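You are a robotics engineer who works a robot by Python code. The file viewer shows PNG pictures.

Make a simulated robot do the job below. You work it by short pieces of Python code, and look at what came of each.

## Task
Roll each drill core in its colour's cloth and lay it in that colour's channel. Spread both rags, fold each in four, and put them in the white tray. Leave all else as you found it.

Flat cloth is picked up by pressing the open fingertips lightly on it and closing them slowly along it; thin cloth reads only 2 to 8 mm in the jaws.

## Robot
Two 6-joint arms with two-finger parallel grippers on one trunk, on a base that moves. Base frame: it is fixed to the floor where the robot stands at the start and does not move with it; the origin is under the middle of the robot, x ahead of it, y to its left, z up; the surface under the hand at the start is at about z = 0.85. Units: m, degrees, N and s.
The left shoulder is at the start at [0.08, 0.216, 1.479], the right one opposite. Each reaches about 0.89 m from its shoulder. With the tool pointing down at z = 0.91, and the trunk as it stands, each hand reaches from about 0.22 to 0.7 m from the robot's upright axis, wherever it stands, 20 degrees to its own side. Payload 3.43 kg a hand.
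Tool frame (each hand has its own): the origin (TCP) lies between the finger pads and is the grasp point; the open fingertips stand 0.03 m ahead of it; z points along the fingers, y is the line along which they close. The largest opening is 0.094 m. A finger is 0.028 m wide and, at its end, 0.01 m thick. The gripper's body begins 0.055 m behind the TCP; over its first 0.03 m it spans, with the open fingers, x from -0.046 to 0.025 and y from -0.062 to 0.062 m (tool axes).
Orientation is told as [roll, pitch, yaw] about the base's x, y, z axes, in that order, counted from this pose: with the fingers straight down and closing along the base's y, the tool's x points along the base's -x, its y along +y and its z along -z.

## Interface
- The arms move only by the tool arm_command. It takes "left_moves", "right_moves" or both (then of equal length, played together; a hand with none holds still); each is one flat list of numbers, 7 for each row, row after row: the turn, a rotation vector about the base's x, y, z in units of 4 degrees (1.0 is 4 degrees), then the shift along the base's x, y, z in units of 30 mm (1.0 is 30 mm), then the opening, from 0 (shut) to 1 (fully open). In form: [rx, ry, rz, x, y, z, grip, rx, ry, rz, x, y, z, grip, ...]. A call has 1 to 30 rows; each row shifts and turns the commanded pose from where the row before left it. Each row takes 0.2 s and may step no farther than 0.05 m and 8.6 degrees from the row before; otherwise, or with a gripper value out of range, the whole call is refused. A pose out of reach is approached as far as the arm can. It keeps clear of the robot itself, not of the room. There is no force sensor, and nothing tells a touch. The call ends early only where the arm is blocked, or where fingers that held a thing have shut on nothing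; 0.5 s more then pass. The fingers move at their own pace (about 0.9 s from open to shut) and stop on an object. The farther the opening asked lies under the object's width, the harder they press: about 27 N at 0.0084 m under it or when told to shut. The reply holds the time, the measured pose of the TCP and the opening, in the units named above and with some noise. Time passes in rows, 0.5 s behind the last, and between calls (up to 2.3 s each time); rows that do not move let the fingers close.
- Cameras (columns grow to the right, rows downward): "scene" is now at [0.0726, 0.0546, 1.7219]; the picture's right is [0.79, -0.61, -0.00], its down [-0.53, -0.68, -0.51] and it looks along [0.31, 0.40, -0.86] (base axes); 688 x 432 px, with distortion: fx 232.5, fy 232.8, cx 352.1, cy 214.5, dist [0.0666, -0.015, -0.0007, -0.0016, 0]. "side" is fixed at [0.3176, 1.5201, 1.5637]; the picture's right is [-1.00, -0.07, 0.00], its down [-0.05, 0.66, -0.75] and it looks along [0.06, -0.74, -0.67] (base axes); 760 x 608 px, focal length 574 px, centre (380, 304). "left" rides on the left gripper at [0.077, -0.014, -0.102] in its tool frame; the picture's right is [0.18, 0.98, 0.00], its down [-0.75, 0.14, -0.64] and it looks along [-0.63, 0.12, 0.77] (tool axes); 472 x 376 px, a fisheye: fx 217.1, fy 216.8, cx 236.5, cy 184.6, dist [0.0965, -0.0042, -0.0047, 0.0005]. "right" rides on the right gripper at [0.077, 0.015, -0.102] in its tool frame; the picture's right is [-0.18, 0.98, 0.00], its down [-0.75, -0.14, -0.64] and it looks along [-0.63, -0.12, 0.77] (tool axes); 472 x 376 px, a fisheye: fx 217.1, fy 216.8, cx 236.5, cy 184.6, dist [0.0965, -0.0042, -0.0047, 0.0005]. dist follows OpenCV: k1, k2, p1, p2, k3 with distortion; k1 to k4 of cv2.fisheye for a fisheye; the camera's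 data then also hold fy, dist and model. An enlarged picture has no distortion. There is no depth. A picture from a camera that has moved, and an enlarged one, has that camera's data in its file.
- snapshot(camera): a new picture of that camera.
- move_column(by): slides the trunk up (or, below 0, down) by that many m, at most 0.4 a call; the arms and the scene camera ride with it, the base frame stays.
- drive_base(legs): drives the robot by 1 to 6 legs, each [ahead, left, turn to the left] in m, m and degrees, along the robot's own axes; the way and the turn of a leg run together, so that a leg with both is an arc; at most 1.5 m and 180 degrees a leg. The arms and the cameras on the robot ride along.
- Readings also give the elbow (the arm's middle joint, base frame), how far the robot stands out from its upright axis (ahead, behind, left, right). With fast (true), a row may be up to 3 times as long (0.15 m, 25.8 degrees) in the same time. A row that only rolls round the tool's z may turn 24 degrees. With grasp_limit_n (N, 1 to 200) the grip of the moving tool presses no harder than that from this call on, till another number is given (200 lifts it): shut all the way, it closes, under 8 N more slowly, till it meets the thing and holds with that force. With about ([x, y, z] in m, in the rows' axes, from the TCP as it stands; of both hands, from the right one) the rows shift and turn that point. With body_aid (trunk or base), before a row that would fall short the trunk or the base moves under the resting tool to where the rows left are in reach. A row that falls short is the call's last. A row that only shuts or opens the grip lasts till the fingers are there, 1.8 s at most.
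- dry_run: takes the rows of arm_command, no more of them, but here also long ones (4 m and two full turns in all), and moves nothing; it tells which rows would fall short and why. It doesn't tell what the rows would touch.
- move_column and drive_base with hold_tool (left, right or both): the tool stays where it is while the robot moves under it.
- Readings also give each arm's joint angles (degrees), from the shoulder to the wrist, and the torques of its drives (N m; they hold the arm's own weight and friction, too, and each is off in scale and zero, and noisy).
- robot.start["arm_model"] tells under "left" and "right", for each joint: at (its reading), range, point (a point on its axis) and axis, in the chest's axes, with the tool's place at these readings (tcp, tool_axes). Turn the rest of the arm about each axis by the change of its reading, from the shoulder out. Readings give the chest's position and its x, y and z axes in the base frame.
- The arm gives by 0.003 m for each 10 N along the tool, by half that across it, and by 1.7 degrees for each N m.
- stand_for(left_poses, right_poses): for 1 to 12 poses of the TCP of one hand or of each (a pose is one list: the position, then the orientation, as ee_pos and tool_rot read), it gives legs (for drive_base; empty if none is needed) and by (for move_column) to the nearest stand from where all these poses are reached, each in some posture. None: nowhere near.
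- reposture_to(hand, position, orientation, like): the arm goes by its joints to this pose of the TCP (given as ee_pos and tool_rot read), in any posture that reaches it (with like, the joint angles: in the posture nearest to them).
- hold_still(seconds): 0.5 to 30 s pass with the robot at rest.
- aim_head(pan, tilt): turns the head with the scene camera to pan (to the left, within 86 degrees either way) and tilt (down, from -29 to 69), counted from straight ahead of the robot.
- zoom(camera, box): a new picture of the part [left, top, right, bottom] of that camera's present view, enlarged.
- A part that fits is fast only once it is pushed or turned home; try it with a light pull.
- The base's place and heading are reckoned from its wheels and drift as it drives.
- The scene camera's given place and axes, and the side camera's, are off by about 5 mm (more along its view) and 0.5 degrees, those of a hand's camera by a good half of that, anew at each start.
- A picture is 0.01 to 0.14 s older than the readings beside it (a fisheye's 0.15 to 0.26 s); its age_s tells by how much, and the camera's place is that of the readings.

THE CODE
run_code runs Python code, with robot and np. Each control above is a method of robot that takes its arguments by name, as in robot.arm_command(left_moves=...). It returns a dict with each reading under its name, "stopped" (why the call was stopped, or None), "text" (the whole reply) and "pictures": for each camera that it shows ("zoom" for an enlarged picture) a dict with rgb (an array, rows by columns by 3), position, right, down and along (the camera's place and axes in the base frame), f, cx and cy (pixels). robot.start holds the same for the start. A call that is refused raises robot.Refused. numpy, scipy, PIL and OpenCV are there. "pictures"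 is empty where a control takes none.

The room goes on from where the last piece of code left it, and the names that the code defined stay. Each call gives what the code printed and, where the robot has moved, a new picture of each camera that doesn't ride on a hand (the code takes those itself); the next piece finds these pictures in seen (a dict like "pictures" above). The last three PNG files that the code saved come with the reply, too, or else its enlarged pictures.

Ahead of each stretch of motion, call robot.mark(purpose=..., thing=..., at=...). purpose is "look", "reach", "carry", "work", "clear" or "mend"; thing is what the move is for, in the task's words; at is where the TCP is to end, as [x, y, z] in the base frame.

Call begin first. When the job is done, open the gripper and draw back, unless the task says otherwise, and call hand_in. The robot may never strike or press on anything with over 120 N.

Request:
begin()

```text
The code runs in /workdir/runs/start0.
time_s: 0.0
left_ee_pos: [0.3889, 0.4727, 1.0195]
left_tool_rot: [0.0, 0.0, -0.1]
left_opening: 0.0941
left_joint angles: [39.8, 9.6, 0.0, 104.7, 0.0, -114.3, -39.9]
left_joint torques: [-0.08, 13.84, -0.46, 4.73, -0.11, 0.0, -0.01]
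left_elbow: [0.155, 0.278, 1.128]
right_ee_pos: [0.4582, 0.0511, 1.0164]
right_tool_rot: [0.0, 0.0, 0.0]
right_opening: 0.0941
right_joint angles: [-35.2, 18.8, 0.0, 91.3, 0.0, -110.0, 35.2]
right_joint torques: [-0.46, 14.48, -0.74, 6.77, 0.05, -0.03, 0.0]
right_elbow: [0.204, -0.128, 1.148]
trunk travel left (down, up): [-0.81, 0.03]
robot x, y, heading: [-0.0024, -0.0021, -0.0]
stands out: [0.51, 0.33, 0.53, 0.31]
chest position: [0.0003, 0.0002, 1.4788]
chest axes: [[1.0, 0.0, -0.0002], [0.0, 1.0, -0.0001], [0.0002, 0.0001, 1.0]]
head pan, tilt: [52.1, 59.6]
at 0 s; pictures: scene, side
```

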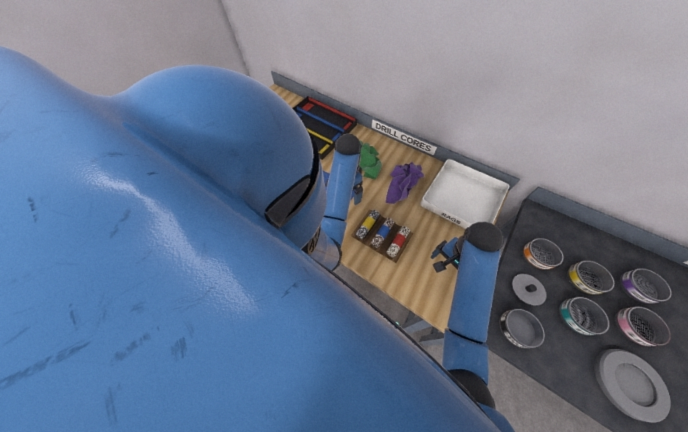

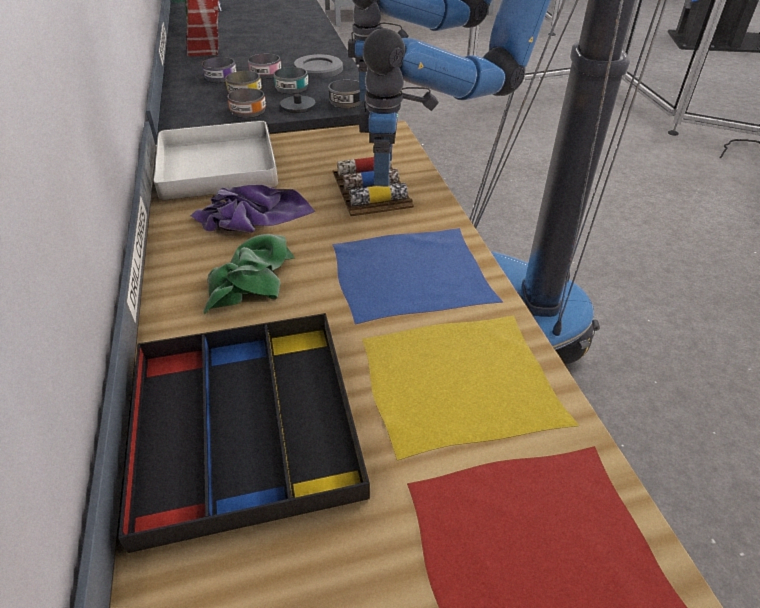

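```python
import numpy as np, cv2, json
from PIL import Image
print(robot.start.keys())
for k,v in robot.start['pictures'].items():
    print(k,{a:(b if a!='rgb' else b.shape) for a,b in v.items()})
print(robot.start['arm_model'])
z1=robot.zoom(camera='side',box=[150,100,450,340])
z2=robot.zoom(camera='scene',box=[330,130,530,280])
print(z1['text'])
print({a:(b if a!='rgb' else b.shape) for a,b in z1['pictures']['zoom'].items()})
```

```text
dict_keys(['stopped', 'text', 'time_s', 'left_ee_pos', 'left_tool_rot', 'left_opening', 'left_joint angles', 'left_joint torques', 'left_elbow', 'right_ee_pos', 'right_tool_rot', 'right_opening', 'right_joint angles', 'right_joint torques', 'right_elbow', 'trunk travel left (down, up)', 'robot x, y, heading', 'stands out', 'chest position', 'chest axes', 'head pan, tilt', 'pictures', 'arm_model'])
scene {'position': array([0.0726, 0.0546, 1.7219]), 'right': array([ 7.893e-01, -6.141e-01, -1.000e-04]), 'down': array([-0.5297, -0.6807, -0.5061]), 'along': array([ 0.3107,  0.3995, -0.8625]), 'f': 232.5, 'cx': 352.1, 'cy': 214.5, 'fy': 232.8, 'dist': array([ 0.0666, -0.015 , -0.0007, -0.0016,  0.    ]), 'model': 'radial', 'age_s': 0.044, 'rgb': (432, 688, 3)}
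right {'position': array([0.3803, 0.0653, 1.1168]), 'right': array([ 1.848e-01,  9.828e-01, -2.000e-04]), 'down': array([ 0.7544, -0.1417,  0.6408]), 'along': array([ 0.6297, -0.1185, -0.7677]), 'f': 217.1, 'cx': 236.5, 'cy': 184.6, 'fy': 216.8, 'dist': array([ 0.0965, -0.0042, -0.0047,  0.0005]), 'model': 'fisheye', 'age_s': 0.241, 'rgb': (376, 472, 3)}
left {'position': array([0.3121, 0.4586, 1.1209]), 'right': array([-0.1815,  0.9834,  0.0011]), 'down': array([0.7549, 0.1386, 0.641 ]), 'along': array([ 0.6302,  0.1171, -0.7675]), 'f': 217.1, 'cx': 236.5, 'cy': 184.6, 'fy': 216.8, 'dist': array([ 0.0965, -0.0042, -0.0047,  0.0005]), 'model': 'fisheye', 'age_s': 0.209, 'rgb': (376, 472, 3)}
side {'position': array([0.3176, 1.5201, 1.5637]), 'right': array([-0.9972, -0.0749,  0.    ]), 'down': array([-0.0498,  0.6637, -0.7463]), 'along': array([ 0.0559, -0.7442, -0.6656]), 'f': 574.3, 'cx': 380.0, 'cy': 304.0, 'age_s': 0.033, 'rgb': (608, 760, 3)}
{'left': {'at': [39.77, 9.61, 0.0, 104.69, 0.0, -114.29, -39.91], 'range': [[-107.0, 107.0], [-66.0, 124.0], [0.0, 0.0], [2.0, 147.0], [-164.0, 164.0], [-115.0, 115.0], [-172.0, 172.0]], 'point': [[0.0797, 0.2155, 0.1021], [0.0797, 0.2155, 0.0002], [0.0937, 0.2271, -0.107], [0.1543, 0.2776, -0.3509], [0.2372, 0.3466, -0.3428], [0.3885, 0.4725, -0.2539], [0.3885, 0.4725, -0.3239]], 'axis': [[-0.0002, -0.0001, 1.0], [0.6397, -0.7686, 0.0], [0.0, 0.0, 0.0], [0.6397, -0.7686, 0.0], [-0.7004, -0.583, -0.4117], [0.6397, -0.7686, 0.0001], [-0.0003, -0.0002, 1.0]], 'slides': [False, False, False, False, False, False, False], 'tcp': [0.3885, 0.4725, -0.4589], 'tool_axes': [[-1.0, 0.0024, -0.0003], [0.0024, 1.0, 0.0002], [0.0003, 0.0002, -1.0]]}, 'right': {'at': [-35.22, 18.75, 0.0, 91.27, -0.03, -110.03, 35.22], 'range': [[-107.0, 107.0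], [-66.0, 124.0], [0.0, 0.0], [2.0, 147.0], [-164.0, 164.0], [-115.0, 115.0], [-172.0, 172.0]], 'point': [[0.0797, -0.2158, 0.1021], [0.0797, -0.2158, 0.0002], [0.1083, -0.1956, -0.1027], [0.2036, -0.1284, -0.3311], [0.292, -0.066, -0.331], [0.4577, 0.051, -0.2571], [0.4577, 0.051, -0.3271]], 'axis': [[0.0002, 0.0001, -1.0], [0.5767, -0.817, 0.0], [0.0, 0.0, 0.0], [0.5767, -0.817, 0.0], [0.7675, 0.5418, 0.3426], [0.5765, -0.8171, 0.0006], [0.0004, -0.0004, -1.0]], 'slides': [False, False, False, False, False, False, False], 'tcp': [0.4578, 0.0509, -0.4621], 'tool_axes': [[-1.0, 0.0002, -0.0004], [0.0002, 1.0, -0.0004], [0.0004, -0.0004, -1.0]]}}
2.53 times; it has an f, cx and cy of its own
{'position': array([0.3176, 1.5201, 1.5637]), 'right': array([-0.9972, -0.0749,  0.    ]), 'down': array([-0.0498,  0.6637, -0.7463]), 'along': array([ 0.0559, -0.7442, -0.6656]), 'f': 1454.8, 'cx': 582.7, 'cy': 516.8, 'age_s': 0.033, 'rgb': (608, 760, 3)}
at 0 s; pictures: 002_zoom.png, 003_zoom.png
```

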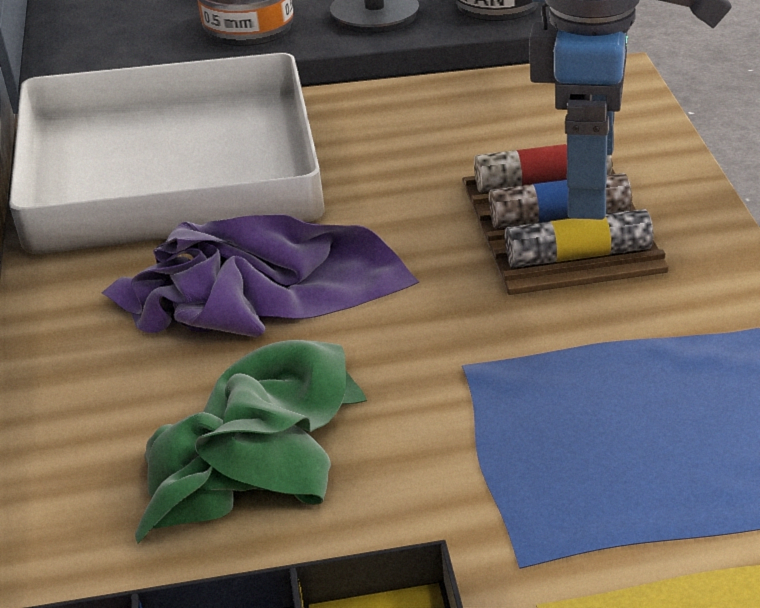

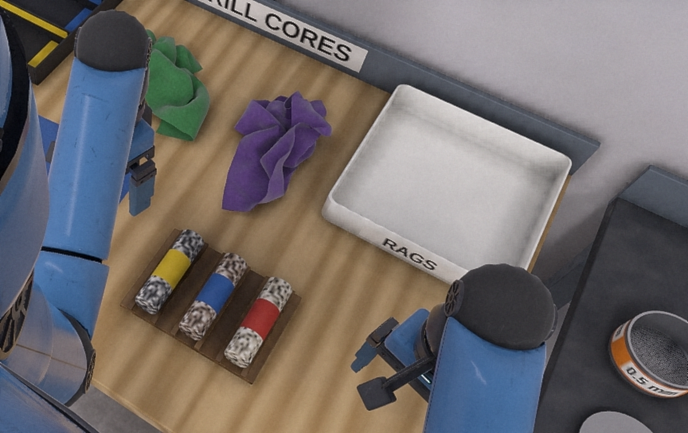

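```python
from scipy.spatial.transform import Rotation as Rot
def ray(p,u,v):
    f=p['f']; fy=p.get('fy',f); m=p.get('model')
    K=np.array([[f,0,p['cx']],[0,fy,p['cy']],[0,0,1.]])
    pt=np.array([[[u,v]]],float)
    if m=='fisheye': x,y=cv2.fisheye.undistortPoints(pt,K,np.array(p['dist'],float).reshape(4,1))[0,0]
    elif m=='radial': x,y=cv2.undistortPoints(pt,K,np.array(p['dist'],float))[0,0]
    else: x,y=(u-p['cx'])/f,(v-p['cy'])/fy
    d=x*np.array(p['right'])+y*np.array(p['down'])+np.array(p['along'])
    return np.array(p['position']),d/np.linalg.norm(d)
def onz(p,u,v,z=0.85):
    o,d=ray(p,u,v); return o+d*(z-o[2])/d[2]
def proj(p,P):
    P=np.atleast_2d(P).astype(float)-np.array(p['position'])
    c=np.stack([P@p['right'],P@p['down'],P@p['along']],1)
    f=p['f']; fy=p.get('fy',f); m=p.get('model')
    K=np.array([[f,0,p['cx']],[0,fy,p['cy']],[0,0,1.]])
    if m=='fisheye':
        r=np.hypot(c[:,0],c[:,1]); th=np.arctan2(r,c[:,2]); k=p['dist']
        td=th*(1+k[0]*th**2+k[1]*th**4+k[2]*th**6+k[3]*th**8); s=td/np.maximum(r,1e-9)
        return np.stack([f*c[:,0]*s+p['cx'],fy*c[:,1]*s+p['cy']],1)
    x=c[:,0]/c[:,2]; y=c[:,1]/c[:,2]
    if m=='radial':
        k1,k2,p1,p2,k3=p['dist']; r2=x*x+y*y; a=1+k1*r2+k2*r2**2+k3*r2**3
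        x,y=x*a+2*p1*x*y+p2*(r2+2*x*x), y*a+p1*(r2+2*y*y)+2*p2*x*y
    return np.stack([f*x+p['cx'],fy*y+p['cy']],1)
def tri(obs):
    A=np.zeros((3,3));b=np.zeros(3)
    for p,u,v in obs:
        o,d=ray(p,u,v); M=np.eye(3)-np.outer(d,d); A+=M; b+=M@o
    X=np.linalg.solve(A,b)
    return X,[float(np.linalg.norm(np.cross(X-ray(p,u,v)[0],ray(p,u,v)[1]))) for p,u,v in obs]
def ortho(p,x0,x1,y0,y1,z=0.85,res=0.001,grid=0.05,name=None):
    # picture: up = +x, left = +y
    xs=np.arange(x1,x0,-res); ys=np.arange(y1,y0,-res)
    X,Y=np.meshgrid(xs,ys,indexing='ij')
    uv=proj(p,np.stack([X.ravel(),Y.ravel(),np.full(X.size,z)],1)).astype(np.float32)
    im=cv2.remap(np.ascontiguousarray(p['rgb']),uv[:,0].reshape(X.shape),uv[:,1].reshape(X.shape),cv2.INTER_CUBIC)
    im=im.copy()
    if grid:
        ov=im.copy()
        for gx in np.arange(np.ceil(x0/grid)*grid,x1,grid):
            r=int(round((x1-gx)/res)); cv2.line(ov,(0,r),(im.shape[1],r),(255,255,255),1)
        for gy in np.arange(np.ceil(y0/grid)*grid,y1,grid):
            c=int(round((y1-gy)/res)); cv2.line(ov,(c,0),(c,im.shape[0]),(255,255,255),1)
        im=cv2.addWeighted(ov,0.3,im,0.7,0)
        for gx in np.arange(np.ceil(x0/grid)*grid,x1,grid):
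            r=int(round((x1-gx)/res)); cv2.putText(im,'%.2f'%gx,(2,r-2),0,0.38,(0,255,255),1)
        for gy in np.arange(np.ceil(y0/grid)*grid,y1,grid):
            c=int(round((y1-gy)/res)); cv2.putText(im,'%.2f'%gy,(c+2,12),0,0.38,(0,255,255),1)
    if name: Image.fromarray(im).save(name)
    return im
def snap(c): return robot.snapshot(camera=c)['pictures'][c]
def zoom(c,box): return robot.zoom(camera=c,box=list(box))['pictures']['zoom']
def save(p,name,s=1):
    im=Image.fromarray(p['rgb'] if isinstance(p,dict) else p)
    if s!=1: im=im.resize((int(im.width*s),int(im.height*s)),Image.BICUBIC)
    im.save(name)
S0=robot.start['pictures']
ortho(S0['side'],0.15,0.85,-0.1,1.35,res=0.0012,name='o_side.png')
save(S0['left'],'l.png',2); save(S0['right'],'r.png',2)
```

```text
at 0 s; pictures: o_side.png, l.png, r.png
```

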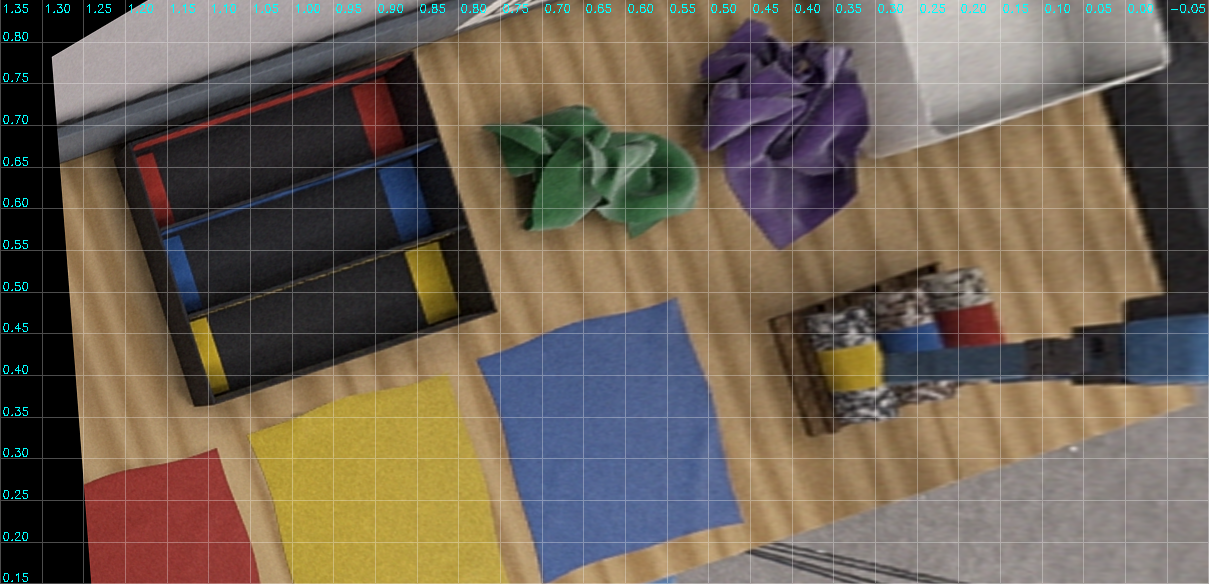

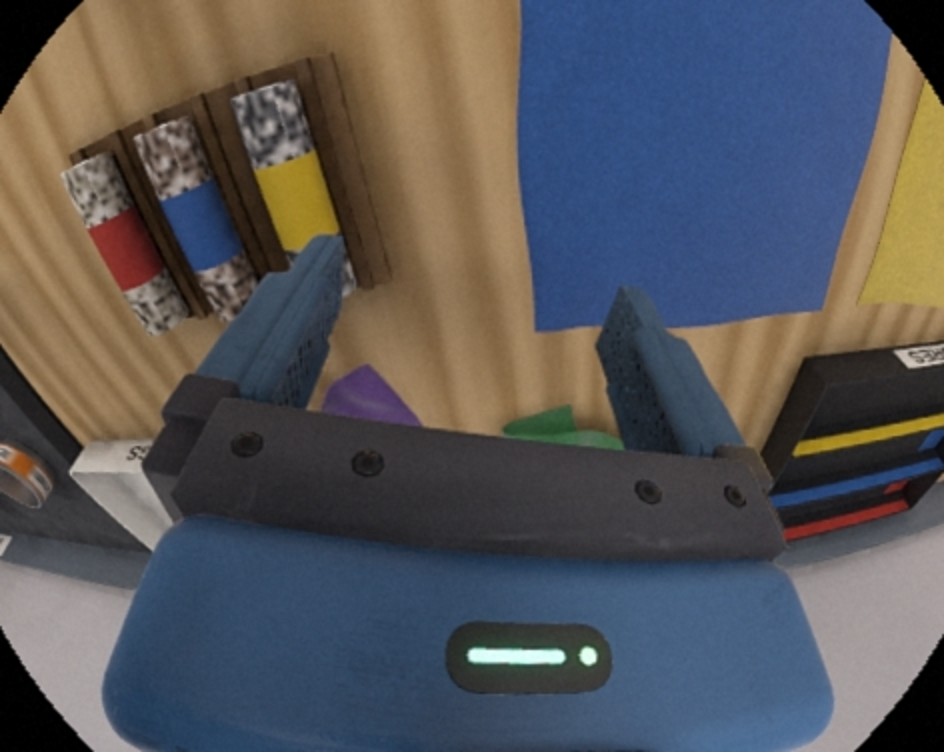

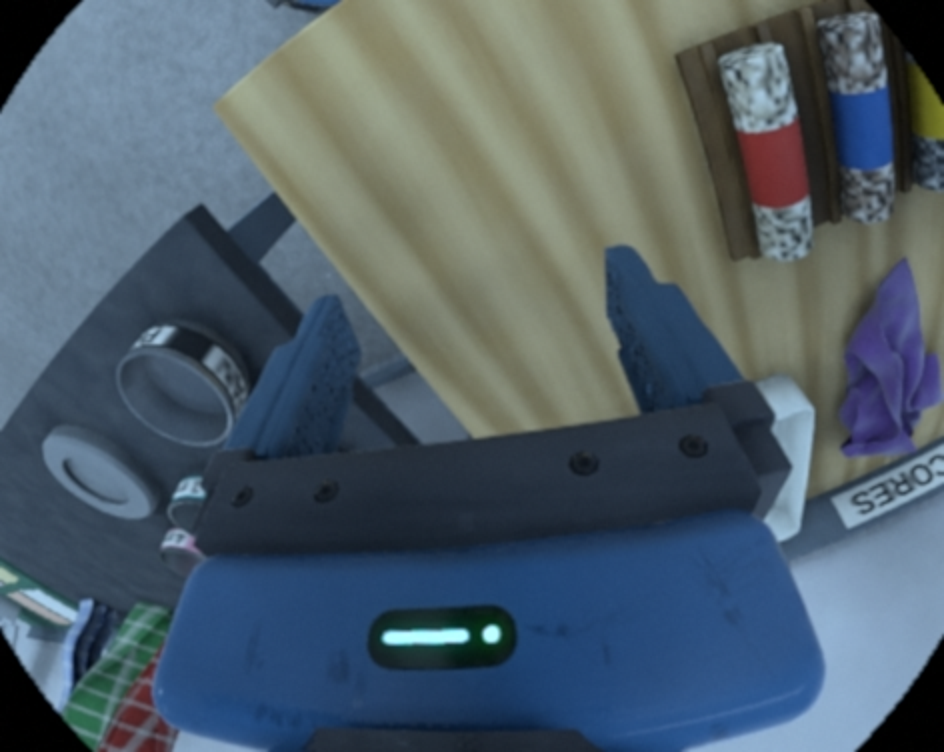

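```python
sd=S0['side']; sc=S0['scene']; L0=S0['left']; R0=S0['right']
Z1=z1['pictures']['zoom']; Z2=z2['pictures']['zoom']
print('blue far-right corner',tri([(Z1,463,365),(L0,535/2,331/2)]))
print('blue far-left corner',tri([(Z1,520,567),(L0,823/2,309/2)]))
print('yellow far-right',tri([(sd,364,338),(L0,858/2,303/2)]))
print('table corner',tri([(Z1,646,54),(R0,215/2,104/2)]))
print('purple corner',tri([(Z1,418,283),(R0,905/2,258/2),(L0,368/2,365/2),(Z2,222,209)]))
print('green corner',tri([(Z1,367,402),(L0,570/2,405/2)]))
for uv in [(403,122),(470,222),(560,358),(640,482),(720,606)]: print(onz(sd,*uv))
for uv in [(111,606),(140,325),(153,205)]: print('back',onz(sd,*uv))
zs=[zoom('side',[310,200,610,440]),zoom('side',[370,370,740,608]),zoom('side',[100,300,400,560])]
```

```text
blue far-right corner (array([0.49051462, 0.53968362, 0.84919782]), [0.0011462585638743893, 0.0011462585638744895])
blue far-left corner (array([0.41581785, 0.78095895, 0.85141892]), [0.0018851251719392687, 0.0018851251719393233])
yellow far-right (array([0.39828543, 0.8158042 , 0.85236319]), [0.00022526937389921386, 0.00022526937389922538])
table corner (array([ 0.36548295, -0.09432766,  0.84254653]), [0.0001325369949366749, 0.00013253699493673157])
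purple corner (array([0.54865193, 0.41416655, 0.84550832]), [0.0019457744372118097, 0.0022791338175334117, 0.0006576238885560863, 0.003632843983302718])
green corner (array([0.56243133, 0.5932343 , 0.84751321]), [0.00033569830994233785, 0.00033569830994233265])
[ 0.37040145 -0.07254251  0.85      ]
[0.19853563 0.43405094 0.85      ]
[0.06410972 0.83598818 0.85      ]
[-0.0094399   1.06462286  0.85      ]
[-0.06058676  1.22361682  0.85      ]
back [0.65271169 1.27719289 0.85      ]
back [0.80254946 0.81078705 0.85      ]
back [0.92721475 0.41820693 0.85      ]
at 0 s; pictures: 004_zoom.png, 005_zoom.png, 006_zoom.png
```

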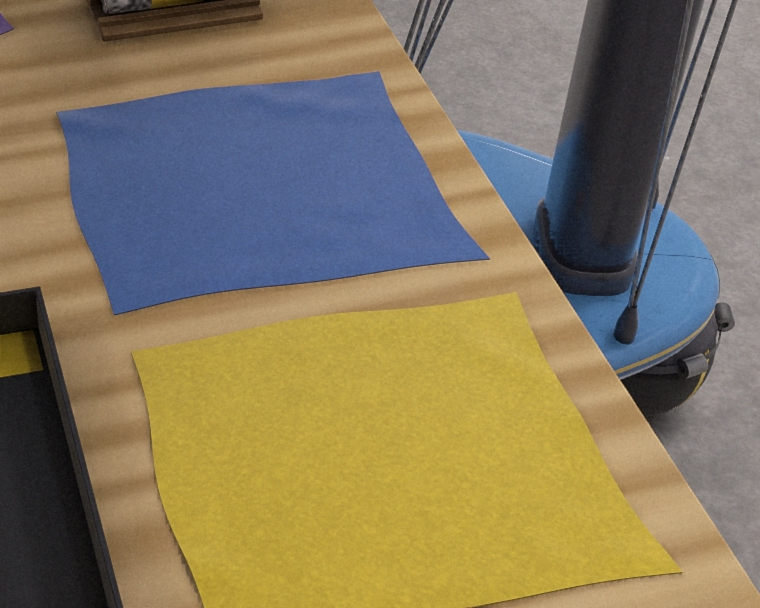

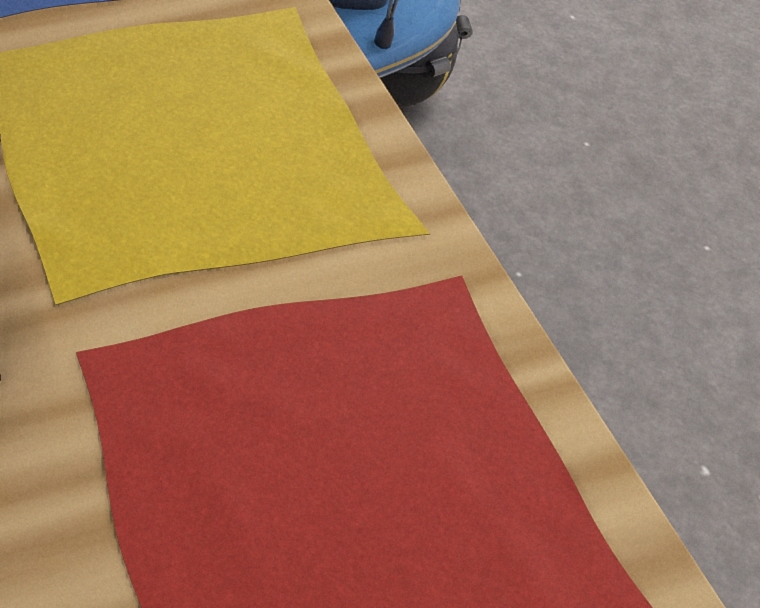

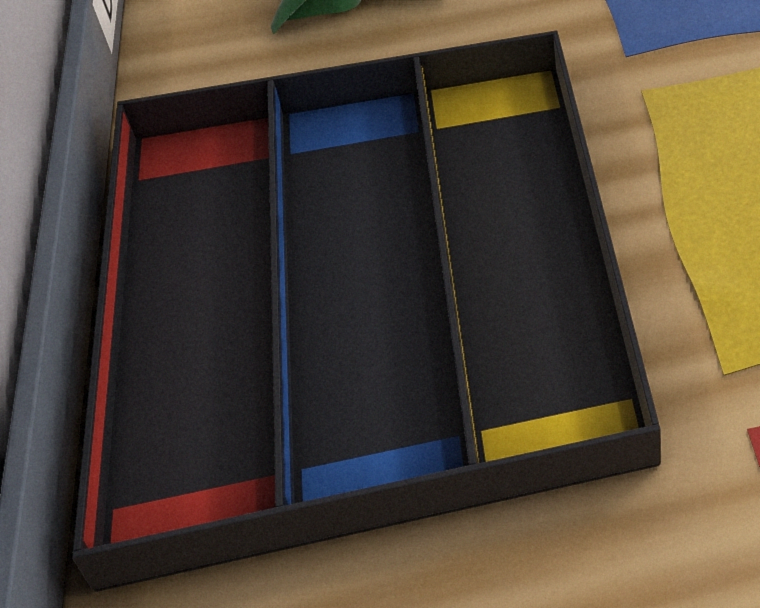

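```python
TH=np.radians(18.2); RB=Rot.from_euler('z',TH).as_matrix()
def W(a,b=None,z=None):
    v=np.array(a,float) if b is None else np.array([a,b,z],float)
    return v@RB.T
def Bn(P): return np.array(P,float)@RB
def bz(p,u,v,z=0.85): return Bn(onz(p,u,v,z)).round(4)
def btri(obs):
    X,e=tri(obs); return Bn(X).round(4),np.round(e,4)
def orth(p,a0,a1,b0,b1,z=0.85,res=0.001,grid=0.05,name=None):
    xs=np.arange(a1,a0,-res); ys=np.arange(b1,b0,-res)
    X,Y=np.meshgrid(xs,ys,indexing='ij')
    P=W(np.stack([X.ravel(),Y.ravel(),np.full(X.size,z)],1))
    uv=proj(p,P).astype(np.float32)
    im=cv2.remap(np.ascontiguousarray(p['rgb']),uv[:,0].reshape(X.shape),uv[:,1].reshape(X.shape),cv2.INTER_CUBIC).copy()
    if grid:
        ov=im.copy()
        gxs=np.arange(np.ceil(a0/grid)*grid,a1,grid); gys=np.arange(np.ceil(b0/grid)*grid,b1,grid)
        for gx in gxs:
            r=int(round((a1-gx)/res)); cv2.line(ov,(0,r),(im.shape[1],r),(255,255,255),1)
        for gy in gys:
            c=int(round((b1-gy)/res)); cv2.line(ov,(c,0),(c,im.shape[0]),(255,255,255),1)
        im=cv2.addWeighted(ov,0.25,im,0.75,0)
        for gx in gxs:
            r=int(round((a1-gx)/res)); cv2.putText(im,'%.2f'%gx,(2,r-2),0,0.38,(0,255,255),1)
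        for gy in gys:
            c=int(round((b1-gy)/res)); cv2.putText(im,'%.2f'%gy,(c+2,12),0,0.38,(0,255,255),1)
    if name: Image.fromarray(im).save(name)
    return im
orth(sd,0.28,1.06,-0.25,1.3,res=0.0012,name='o_side.png')
orth(Z2,0.28,1.06,-0.25,0.55,res=0.001,name='o_scene.png')
print('blue',[bz(zs[0],*q) for q in [(57,112),(115,313),(489,258),(380,72)]])
print('yellow',[bz(zs[0],*q) for q in [(132,353),(518,293),(683,572)]],bz(zs[1],55,303))
print('red',[bz(zs[1],*q) for q in [(77,352),(462,276),(138,606),(651,606)]])
for h in (0.885,0.89,0.895):
    print(h,'box top',[bz(zs[2],*q,h) for q in [(118,102),(270,79),(417,56),(556,32),(74,551),(280,508),(474,466),(659,426)]])
print('box bottom',bz(zs[2],96,590),bz(zs[2],660,464))
```

```text
blue [array([0.636 , 0.3596, 0.85  ]), array([0.6398, 0.6087, 0.85  ]), array([0.3588, 0.6176, 0.85  ]), array([0.3543, 0.3687, 0.85  ])]
yellow [array([0.6368, 0.6506, 0.85  ]), array([0.3535, 0.6581, 0.85  ]), array([0.3582, 0.9083, 0.85  ])] [0.6413 0.8987 0.85  ]
red [array([0.6368, 0.9389, 0.85  ]), array([0.3544, 0.9469, 0.85  ]), array([0.6474, 1.1026, 0.85  ]), array([0.363, 1.173, 0.85 ])]
0.885 box top [array([1.0044, 0.6055, 0.885 ]), array([0.9   , 0.6076, 0.885 ]), array([0.7954, 0.6089, 0.885 ]), array([0.6923, 0.6078, 0.885 ]), array([1.0055, 0.9425, 0.885 ]), array([0.9004, 0.9439, 0.885 ]), array([0.7963, 0.9445, 0.885 ]), array([0.692, 0.945, 0.885])]
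0.89 box top [array([1.0028, 0.6109, 0.89  ]), array([0.8991, 0.613 , 0.89  ]), array([0.7952, 0.6144, 0.89  ]), array([0.6929, 0.6132, 0.89  ]), array([1.0038, 0.9455, 0.89  ]), array([0.8995, 0.9469, 0.89  ]), array([0.7962, 0.9474, 0.89  ]), array([0.6927, 0.948 , 0.89  ])]
0.895 box top [array([1.0011, 0.6164, 0.895 ]), array([0.8982, 0.6185, 0.895 ]), array([0.7951, 0.6198, 0.895 ]), array([0.6935, 0.6187, 0.895 ]), array([1.0021, 0.9484, 0.895 ]), array([0.8986, 0.9498, 0.895 ]), array([0.796 , 0.9504, 0.895 ]), array([0.6933, 0.9509, 0.895 ])]
box bottom [1.0039 0.9474 0.85  ] [0.6927 0.9484 0.85  ]
at 0 s; pictures: o_side.png, o_scene.png
```

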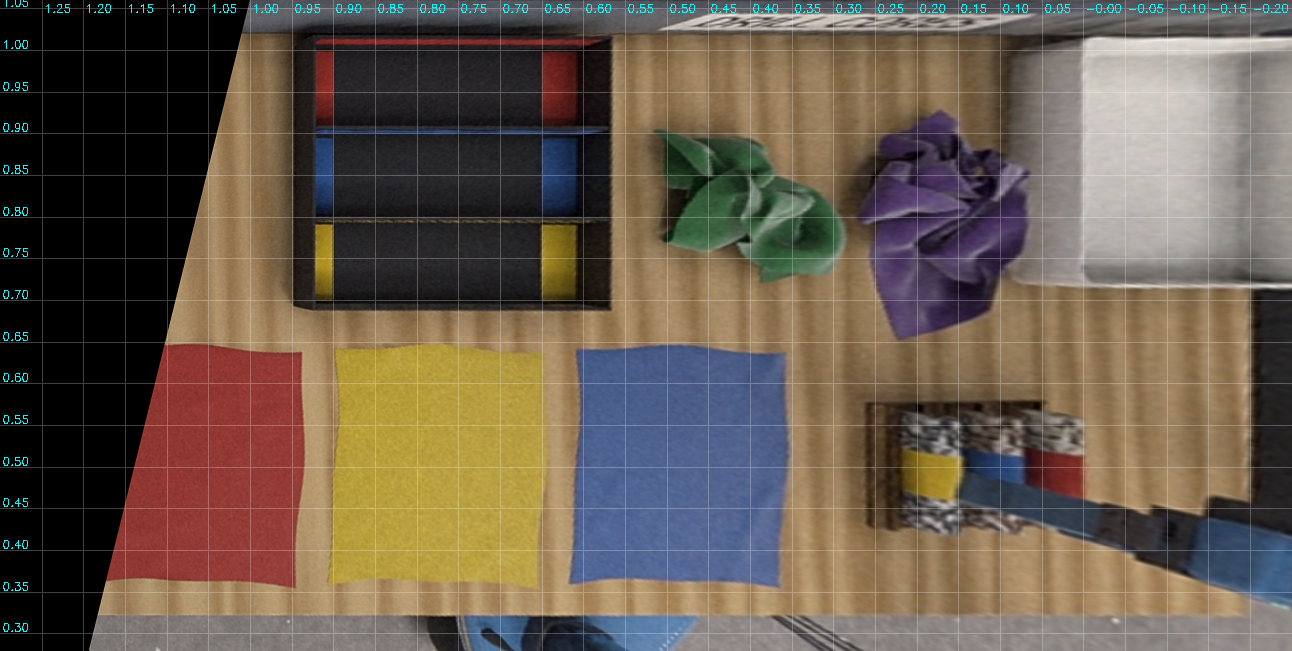

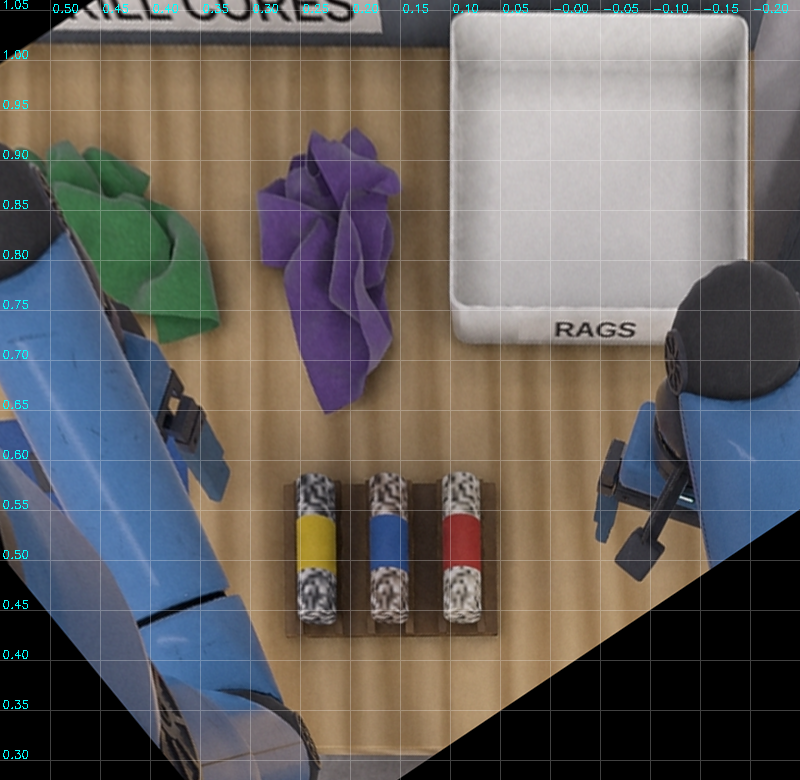

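```python
zc=zoom('side',[315,135,440,235]); zg=zoom('side',[185,220,310,320]); zp=zoom('side',[185,160,320,268])
```

```text
at 0 s; pictures: 007_zoom.png, 008_zoom.png, 009_zoom.png
```

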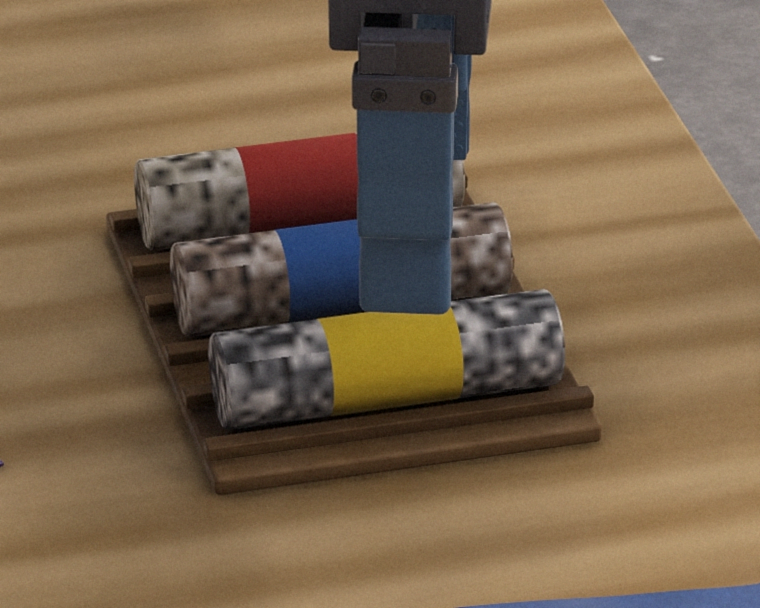

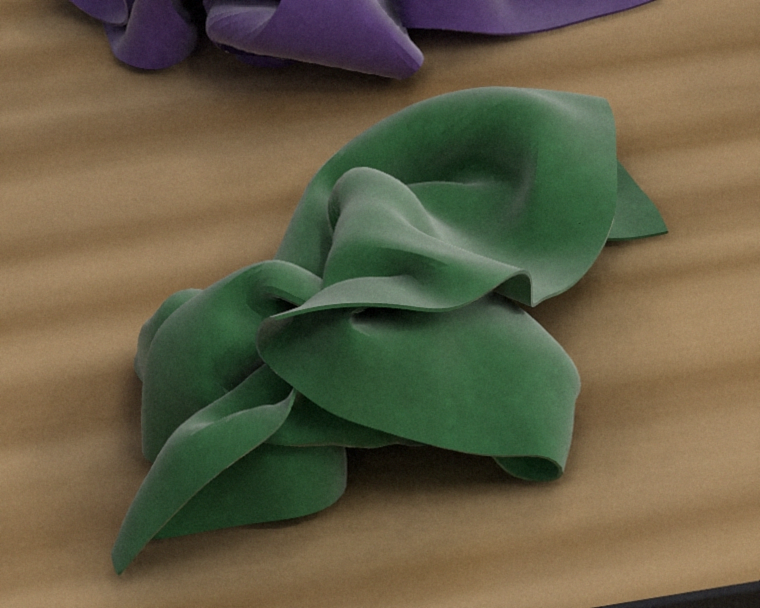

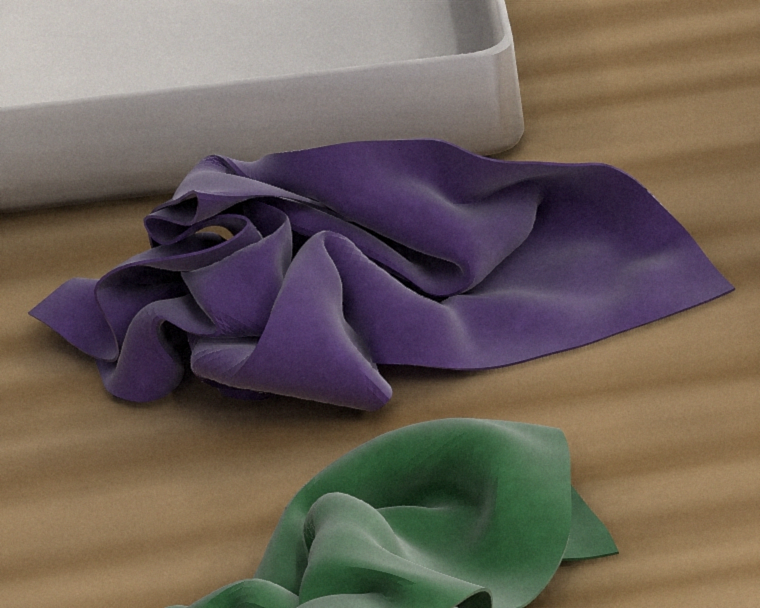

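```python
zl=zoom('left',[15,10,215,180]); zr=zoom('right',[320,0,472,140]); zh=zoom('scene',[345,195,425,270])
ims=[orth(p,0.40,0.60,0.03,0.29,z=0.878,res=0.0005,grid=0.02) for p in (zl,zr,zh,zc)]
Image.fromarray(np.vstack([np.hstack(ims[:2]),np.hstack(ims[2:])])).save('cores.png')
save(zl,'zl.png'); save(zh,'zh.png')
```

```text
at 0 s; pictures: cores.png, zl.png, zh.png
```

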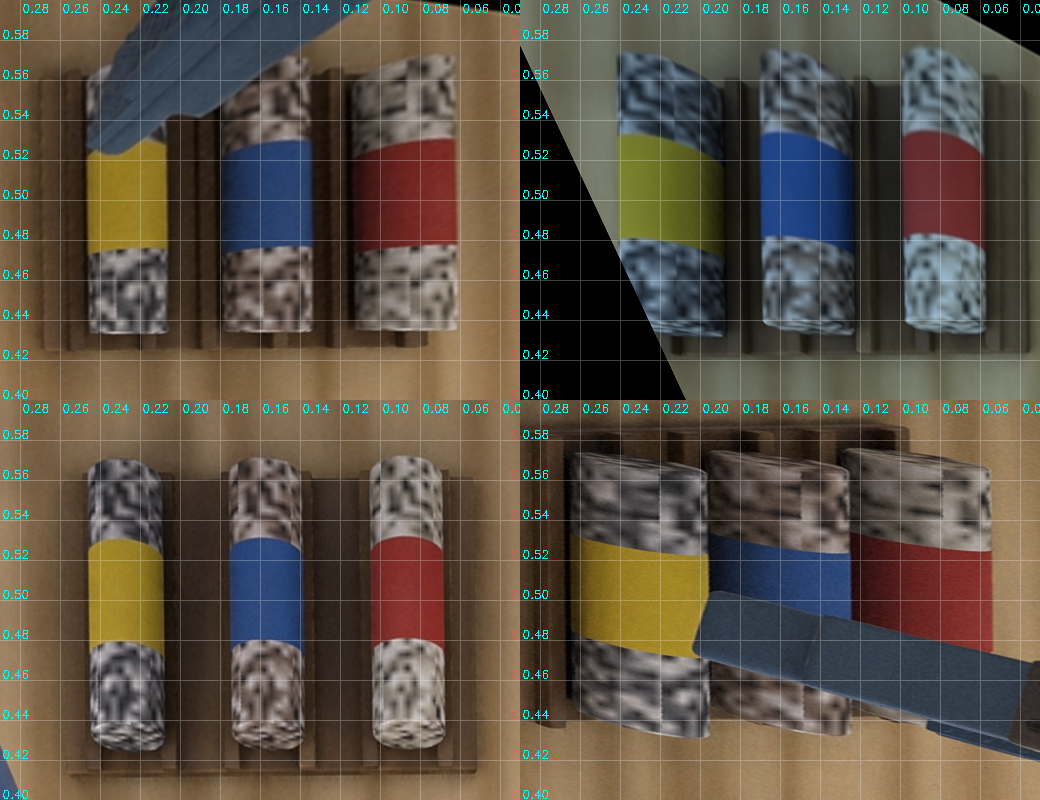

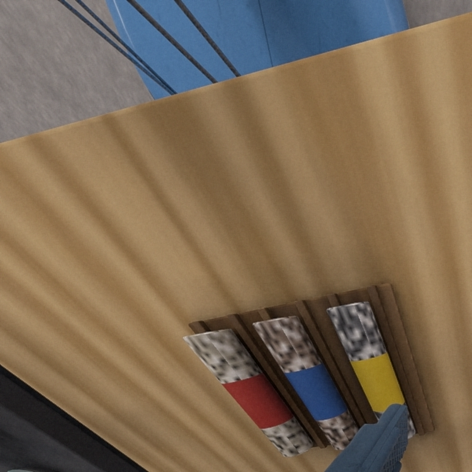

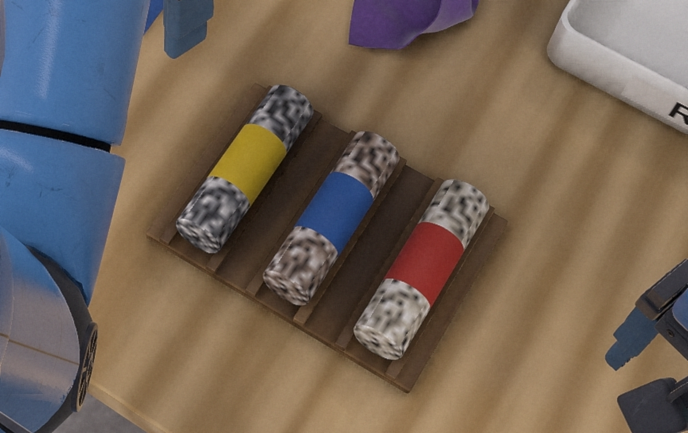

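```python
from scipy.optimize import least_squares
AM=robot.start['arm_model']
R0T=np.diag([-1.,1,-1])
def fk(h,q,pts=False):
    m=AM[h]; R=np.eye(3); t=np.zeros(3); out=[]
    for i in range(7):
        ax=np.array(m['axis'][i]); p=np.array(m['point'][i]); out.append(R@p+t)
        if np.linalg.norm(ax)<.5: continue
        Ri=Rot.from_rotvec(ax/np.linalg.norm(ax)*np.radians(q[i]-m['at'][i])).as_matrix()
        t=t+R@(p-Ri@p); R=R@Ri
    P=R@np.array(m['tcp'])+t; RR=R@np.array(m['tool_axes']).T
    return (P,RR,out) if pts else (P,RR)
IDX=[0,1,3,4,5,6]
def ik(h,P,R,q0):
    rg=np.array(AM[h]['range'])[IDX]
    def f(x):
        q=np.zeros(7); q[IDX]=x; p,r=fk(h,q)
        return np.r_[p-P,0.2*Rot.from_matrix(r@R.T).as_rotvec()]
    x0=np.clip(np.array(q0)[IDX],rg[:,0]+.01,rg[:,1]-.01)
    s=least_squares(f,x0,bounds=(rg[:,0],rg[:,1]),x_scale=50,xtol=1e-6,ftol=1e-8)
    q=np.zeros(7); q[IDX]=s.x
    return q,np.linalg.norm(s.fun)
def ori(yaw=0,pitch=0,roll=0):
    # bench frame: spin about the tool axis (yaw), then pitch about b (+ = fingers point back), then roll about a
    return Rot.from_euler('x',roll,degrees=True).as_matrix()@Rot.from_euler('y',pitch,degrees=True).as_matrix()@Rot.from_euler('z',yaw,degrees=True).as_matrix()@R0T
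def ikb(h,stand,P,R,q0=None):
    # stand = (a,b,chest z,heading against the bench)
    Rh=Rot.from_euler('z',stand[3] if len(stand)>3 else 0,degrees=True).as_matrix()
    q,e=ik(h,Rh.T@(np.array(P)-np.array(stand[:3])),Rh.T@R,q0 if q0 is not None else [0,20,0,80,0,-100,0])
    return q.round(0),round(e,4)
for zc_ in (1.479,1.40,1.33,1.25):
    print('chest',zc_)
    for d in (0.3,0.35,0.4,0.5,0.6,0.7,0.75,0.8):
        print(' d',d,[ikb('left',(0,0,zc_),(d,0.08,0.885),ori(0,p)) for p in (0,)],[ikb('left',(0,0,zc_),(d,0.08,0.89),ori(0,p))[1] for p in (-70,-45,-20,15,30,45)])
print(robot.stand_for(left_poses=[list(W(0.95,0.78,0.91))+[0,0,18.2+90]]))
```

```text
chest 1.479
 d 0.3 [(array([-32., -15.,   0., 107.,   0., -91.,  32.]), np.float64(0.0))] [np.float64(0.0), np.float64(0.0), np.float64(0.0), np.float64(0.0), np.float64(0.0013), np.float64(0.0311)]
 d 0.35 [(array([-27.,  -8.,   0., 101.,   0., -92.,  27.]), np.float64(0.0))] [np.float64(0.0), np.float64(0.0), np.float64(0.0), np.float64(0.0), np.float64(0.0), np.float64(0.0199)]
 d 0.4 [(array([-23.,  -1.,   0.,  93.,   0., -92.,  23.]), np.float64(0.0))] [np.float64(0.0), np.float64(0.0), np.float64(0.0), np.float64(0.0), np.float64(0.0), np.float64(0.0)]
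 d 0.5 [(array([-18.,  14.,   0.,  74.,   0., -88.,  18.]), np.float64(0.0))] [np.float64(0.0), np.float64(0.0), np.float64(0.0), np.float64(0.0), np.float64(0.0), np.float64(0.0333)]
 d 0.6 [(array([-15.,  35.,   0.,  40.,   0., -76.,  15.]), np.float64(0.0))] [np.float64(0.0), np.float64(0.0), np.float64(0.0), np.float64(0.0168), np.float64(0.0526), np.float64(0.0892)]
 d 0.7 [(array([-12.,  51.,   0.,  12.,   0., -56.,  12.]), np.float64(0.0469))] [np.float64(0.0018), np.float64(0.0), np.float64(0.0066), np.float64(0.0776), np.float64(0.1124), np.float64(0.1484)]
 d 0.75 [(array([-11.,  52.,   0.,  12.,   0., -51.,  11.]), np.float64(0.08))] [np.float64(0.0311), np.float64(0.0168), np.float64(0.0416), np.float64(0.1097), np.float64(0.1437), np.float64(0.1791)]
 d 0.8 [(array([-11.,  53.,   0.,  12.,   0., -48.,  11.]), np.float64(0.1144))] [np.float64(0.0637), np.float64(0.0544), np.float64(0.078), np.float64(0.1428), np.float64(0.176), np.float64(0.2107)]
chest 1.4
 d 0.3 [(array([ -32.,  -15.,    0.,  120.,    0., -106.,   32.]), np.float64(0.0))] [np.float64(0.0), np.float64(0.0), np.float64(0.0), np.float64(0.0136), np.float64(0.051), np.float64(0.0867)]
 d 0.35 [(array([ -27.,   -8.,    0.,  114.,    0., -106.,   27.]), np.float64(0.0))] [np.float64(0.0), np.float64(0.0), np.float64(0.0), np.float64(0.015), np.float64(0.0522), np.float64(0.0858)]
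 d 0.4 [(array([ -23.,   -1.,    0.,  107.,    0., -106.,   23.]), np.float64(0.0))] [np.float64(0.0), np.float64(0.0), np.float64(0.0), np.float64(0.0124), np.float64(0.0476), np.float64(0.0542)]
 d 0.5 [(array([ -18.,   14.,    0.,   88.,    0., -102.,   18.]), np.float64(0.0))] [np.float64(0.0), np.float64(0.0), np.float64(0.0), np.float64(0.0), np.float64(0.0094), np.float64(0.0018)]
 d 0.6 [(array([-15.,  31.,   0.,  62.,   0., -93.,  15.]), np.float64(0.0))] [np.float64(0.0), np.float64(0.0), np.float64(0.0), np.float64(0.0), np.float64(0.0244), np.float64(0.0613)]
 d 0.7 [(array([-12.,  58.,   0.,  12.,   0., -67.,  12.]), np.float64(0.0168))] [np.float64(0.0), np.float64(0.0), np.float64(0.0), np.float64(0.0501), np.float64(0.0863), np.float64(0.123)]
 d 0.75 [(array([-11.,  58.,   0.,  12.,   0., -62.,  11.]), np.float64(0.05))] [np.float64(0.0), np.float64(0.0), np.float64(0.0069), np.float64(0.0826), np.float64(0.1182), np.float64(0.1547)]
 d 0.8 [(array([-11.,  59.,   0.,  12.,   0., -57.,  11.]), np.float64(0.0844))] [np.float64(0.0152), np.float64(0.0104), np.float64(0.0433), np.float64(0.116), np.float64(0.1509), np.float64(0.1869)]
chest 1.33
 d 0.3 [(array([ -32.,  -14.,    0.,  131.,    0., -115.,   32.]), np.float64(0.011))] [np.float64(0.0), np.float64(0.0), np.float64(0.0), np.float64(0.0517), np.float64(0.0896), np.float64(0.1259)]
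 d 0.35 [(array([ -27.,   -7.,    0.,  125.,    0., -115.,   27.]), np.float64(0.0128))] [np.float64(0.0), np.float64(0.0), np.float64(0.0), np.float64(0.0548), np.float64(0.0932), np.float64(0.1295)]
 d 0.4 [(array([ -23.,    1.,    0.,  117.,    0., -115.,   23.]), np.float64(0.0116))] [np.float64(0.0), np.float64(0.0), np.float64(0.0), np.float64(0.054), np.float64(0.0921), np.float64(0.1266)]
 d 0.5 [(array([ -18.,   16.,    0.,   98.,    0., -114.,   18.]), np.float64(0.0))] [np.float64(0.0), np.float64(0.0), np.float64(0.0), np.float64(0.0374), np.float64(0.0567), np.float64(0.0209)]
 d 0.6 [(array([ -15.,   32.,    0.,   74.,    0., -105.,   15.]), np.float64(0.0))] [np.float64(0.0), np.float64(0.0), np.float64(0.0), np.float64(0.0), np.float64(0.0038), np.float64(0.0403)]
 d 0.7 [(array([-12.,  57.,   0.,  27.,   0., -83.,  12.]), np.float64(0.0))] [np.float64(0.0), np.float64(0.0), np.float64(0.0), np.float64(0.0311), np.float64(0.0678), np.float64(0.1047)]
 d 0.75 [(array([-11.,  64.,   0.,  12.,   0., -71.,  11.]), np.float64(0.0297))] [np.float64(0.0), np.float64(0.0), np.float64(0.0), np.float64(0.064), np.float64(0.1004), np.float64(0.1373)]
 d 0.8 [(array([-11.,  65.,   0.,  12.,   0., -65.,  11.]), np.float64(0.064))] [np.float64(0.0), np.float64(0.0), np.float64(0.0197), np.float64(0.0976), np.float64(0.1336), np.float64(0.1702)]
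chest 1.25
 d 0.3 [(array([ -32.,  -16.,    0.,  144.,    0., -115.,   32.]), np.float64(0.0528))] [np.float64(0.0), np.float64(0.002), np.float64(0.008), np.float64(0.0933), np.float64(0.1307), np.float64(0.1655)]
 d 0.35 [(array([ -27.,   -9.,    0.,  137.,    0., -115.,   27.]), np.float64(0.0555))] [np.float64(0.0), np.float64(0.0), np.float64(0.0052), np.float64(0.0976), np.float64(0.136), np.float64(0.1713)]
 d 0.4 [(array([ -23.,   -1.,    0.,  129.,    0., -115.,   23.]), np.float64(0.0551))] [np.float64(0.0), np.float64(0.0), np.float64(0.003), np.float64(0.098), np.float64(0.1368), np.float64(0.1721)]
 d 0.5 [(array([ -18.,   16.,    0.,  109.,    0., -115.,   18.]), np.float64(0.0432))] [np.float64(0.0), np.float64(0.0), np.float64(0.0), np.float64(0.0853), np.float64(0.1206), np.float64(0.0572)]
 d 0.6 [(array([ -15.,   35.,    0.,   82.,    0., -115.,   15.]), np.float64(0.0106))] [np.float64(0.0), np.float64(0.0), np.float64(0.0), np.float64(0.0378), np.float64(0.0145), np.float64(0.0218)]
 d 0.7 [(array([ -12.,   54.,    0.,   46.,    0., -100.,   12.]), np.float64(0.0))] [np.float64(0.0), np.float64(0.0), np.float64(0.0), np.float64(0.0152), np.float64(0.052), np.float64(0.0886)]
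 d 0.75 [(array([-11.,  71.,   0.,  12.,   0., -81.,  11.]), np.float64(0.0131))] [np.float64(0.0), np.float64(0.0), np.float64(0.0), np.float64(0.0487), np.float64(0.0855), np.float64(0.1224)]
 d 0.8 [(array([-11.,  71.,   0.,  12.,   0., -74.,  11.]), np.float64(0.0474))] [np.float64(0.0), np.float64(0.0), np.float64(0.0008), np.float64(0.0826), np.float64(0.1192), np.float64(0.1561)]
{'stopped': None, 'text': 'legs: [[0.0, 0.525, 0.0], [0.0, 0.0, -15.0]]\nby: -0.2', 'legs': [[0.0, 0.525, 0.0], [0.0, 0.0, -15.0]], 'by': -0.2, 'pictures': {}}
at 0 s; pictures: scene, side
```

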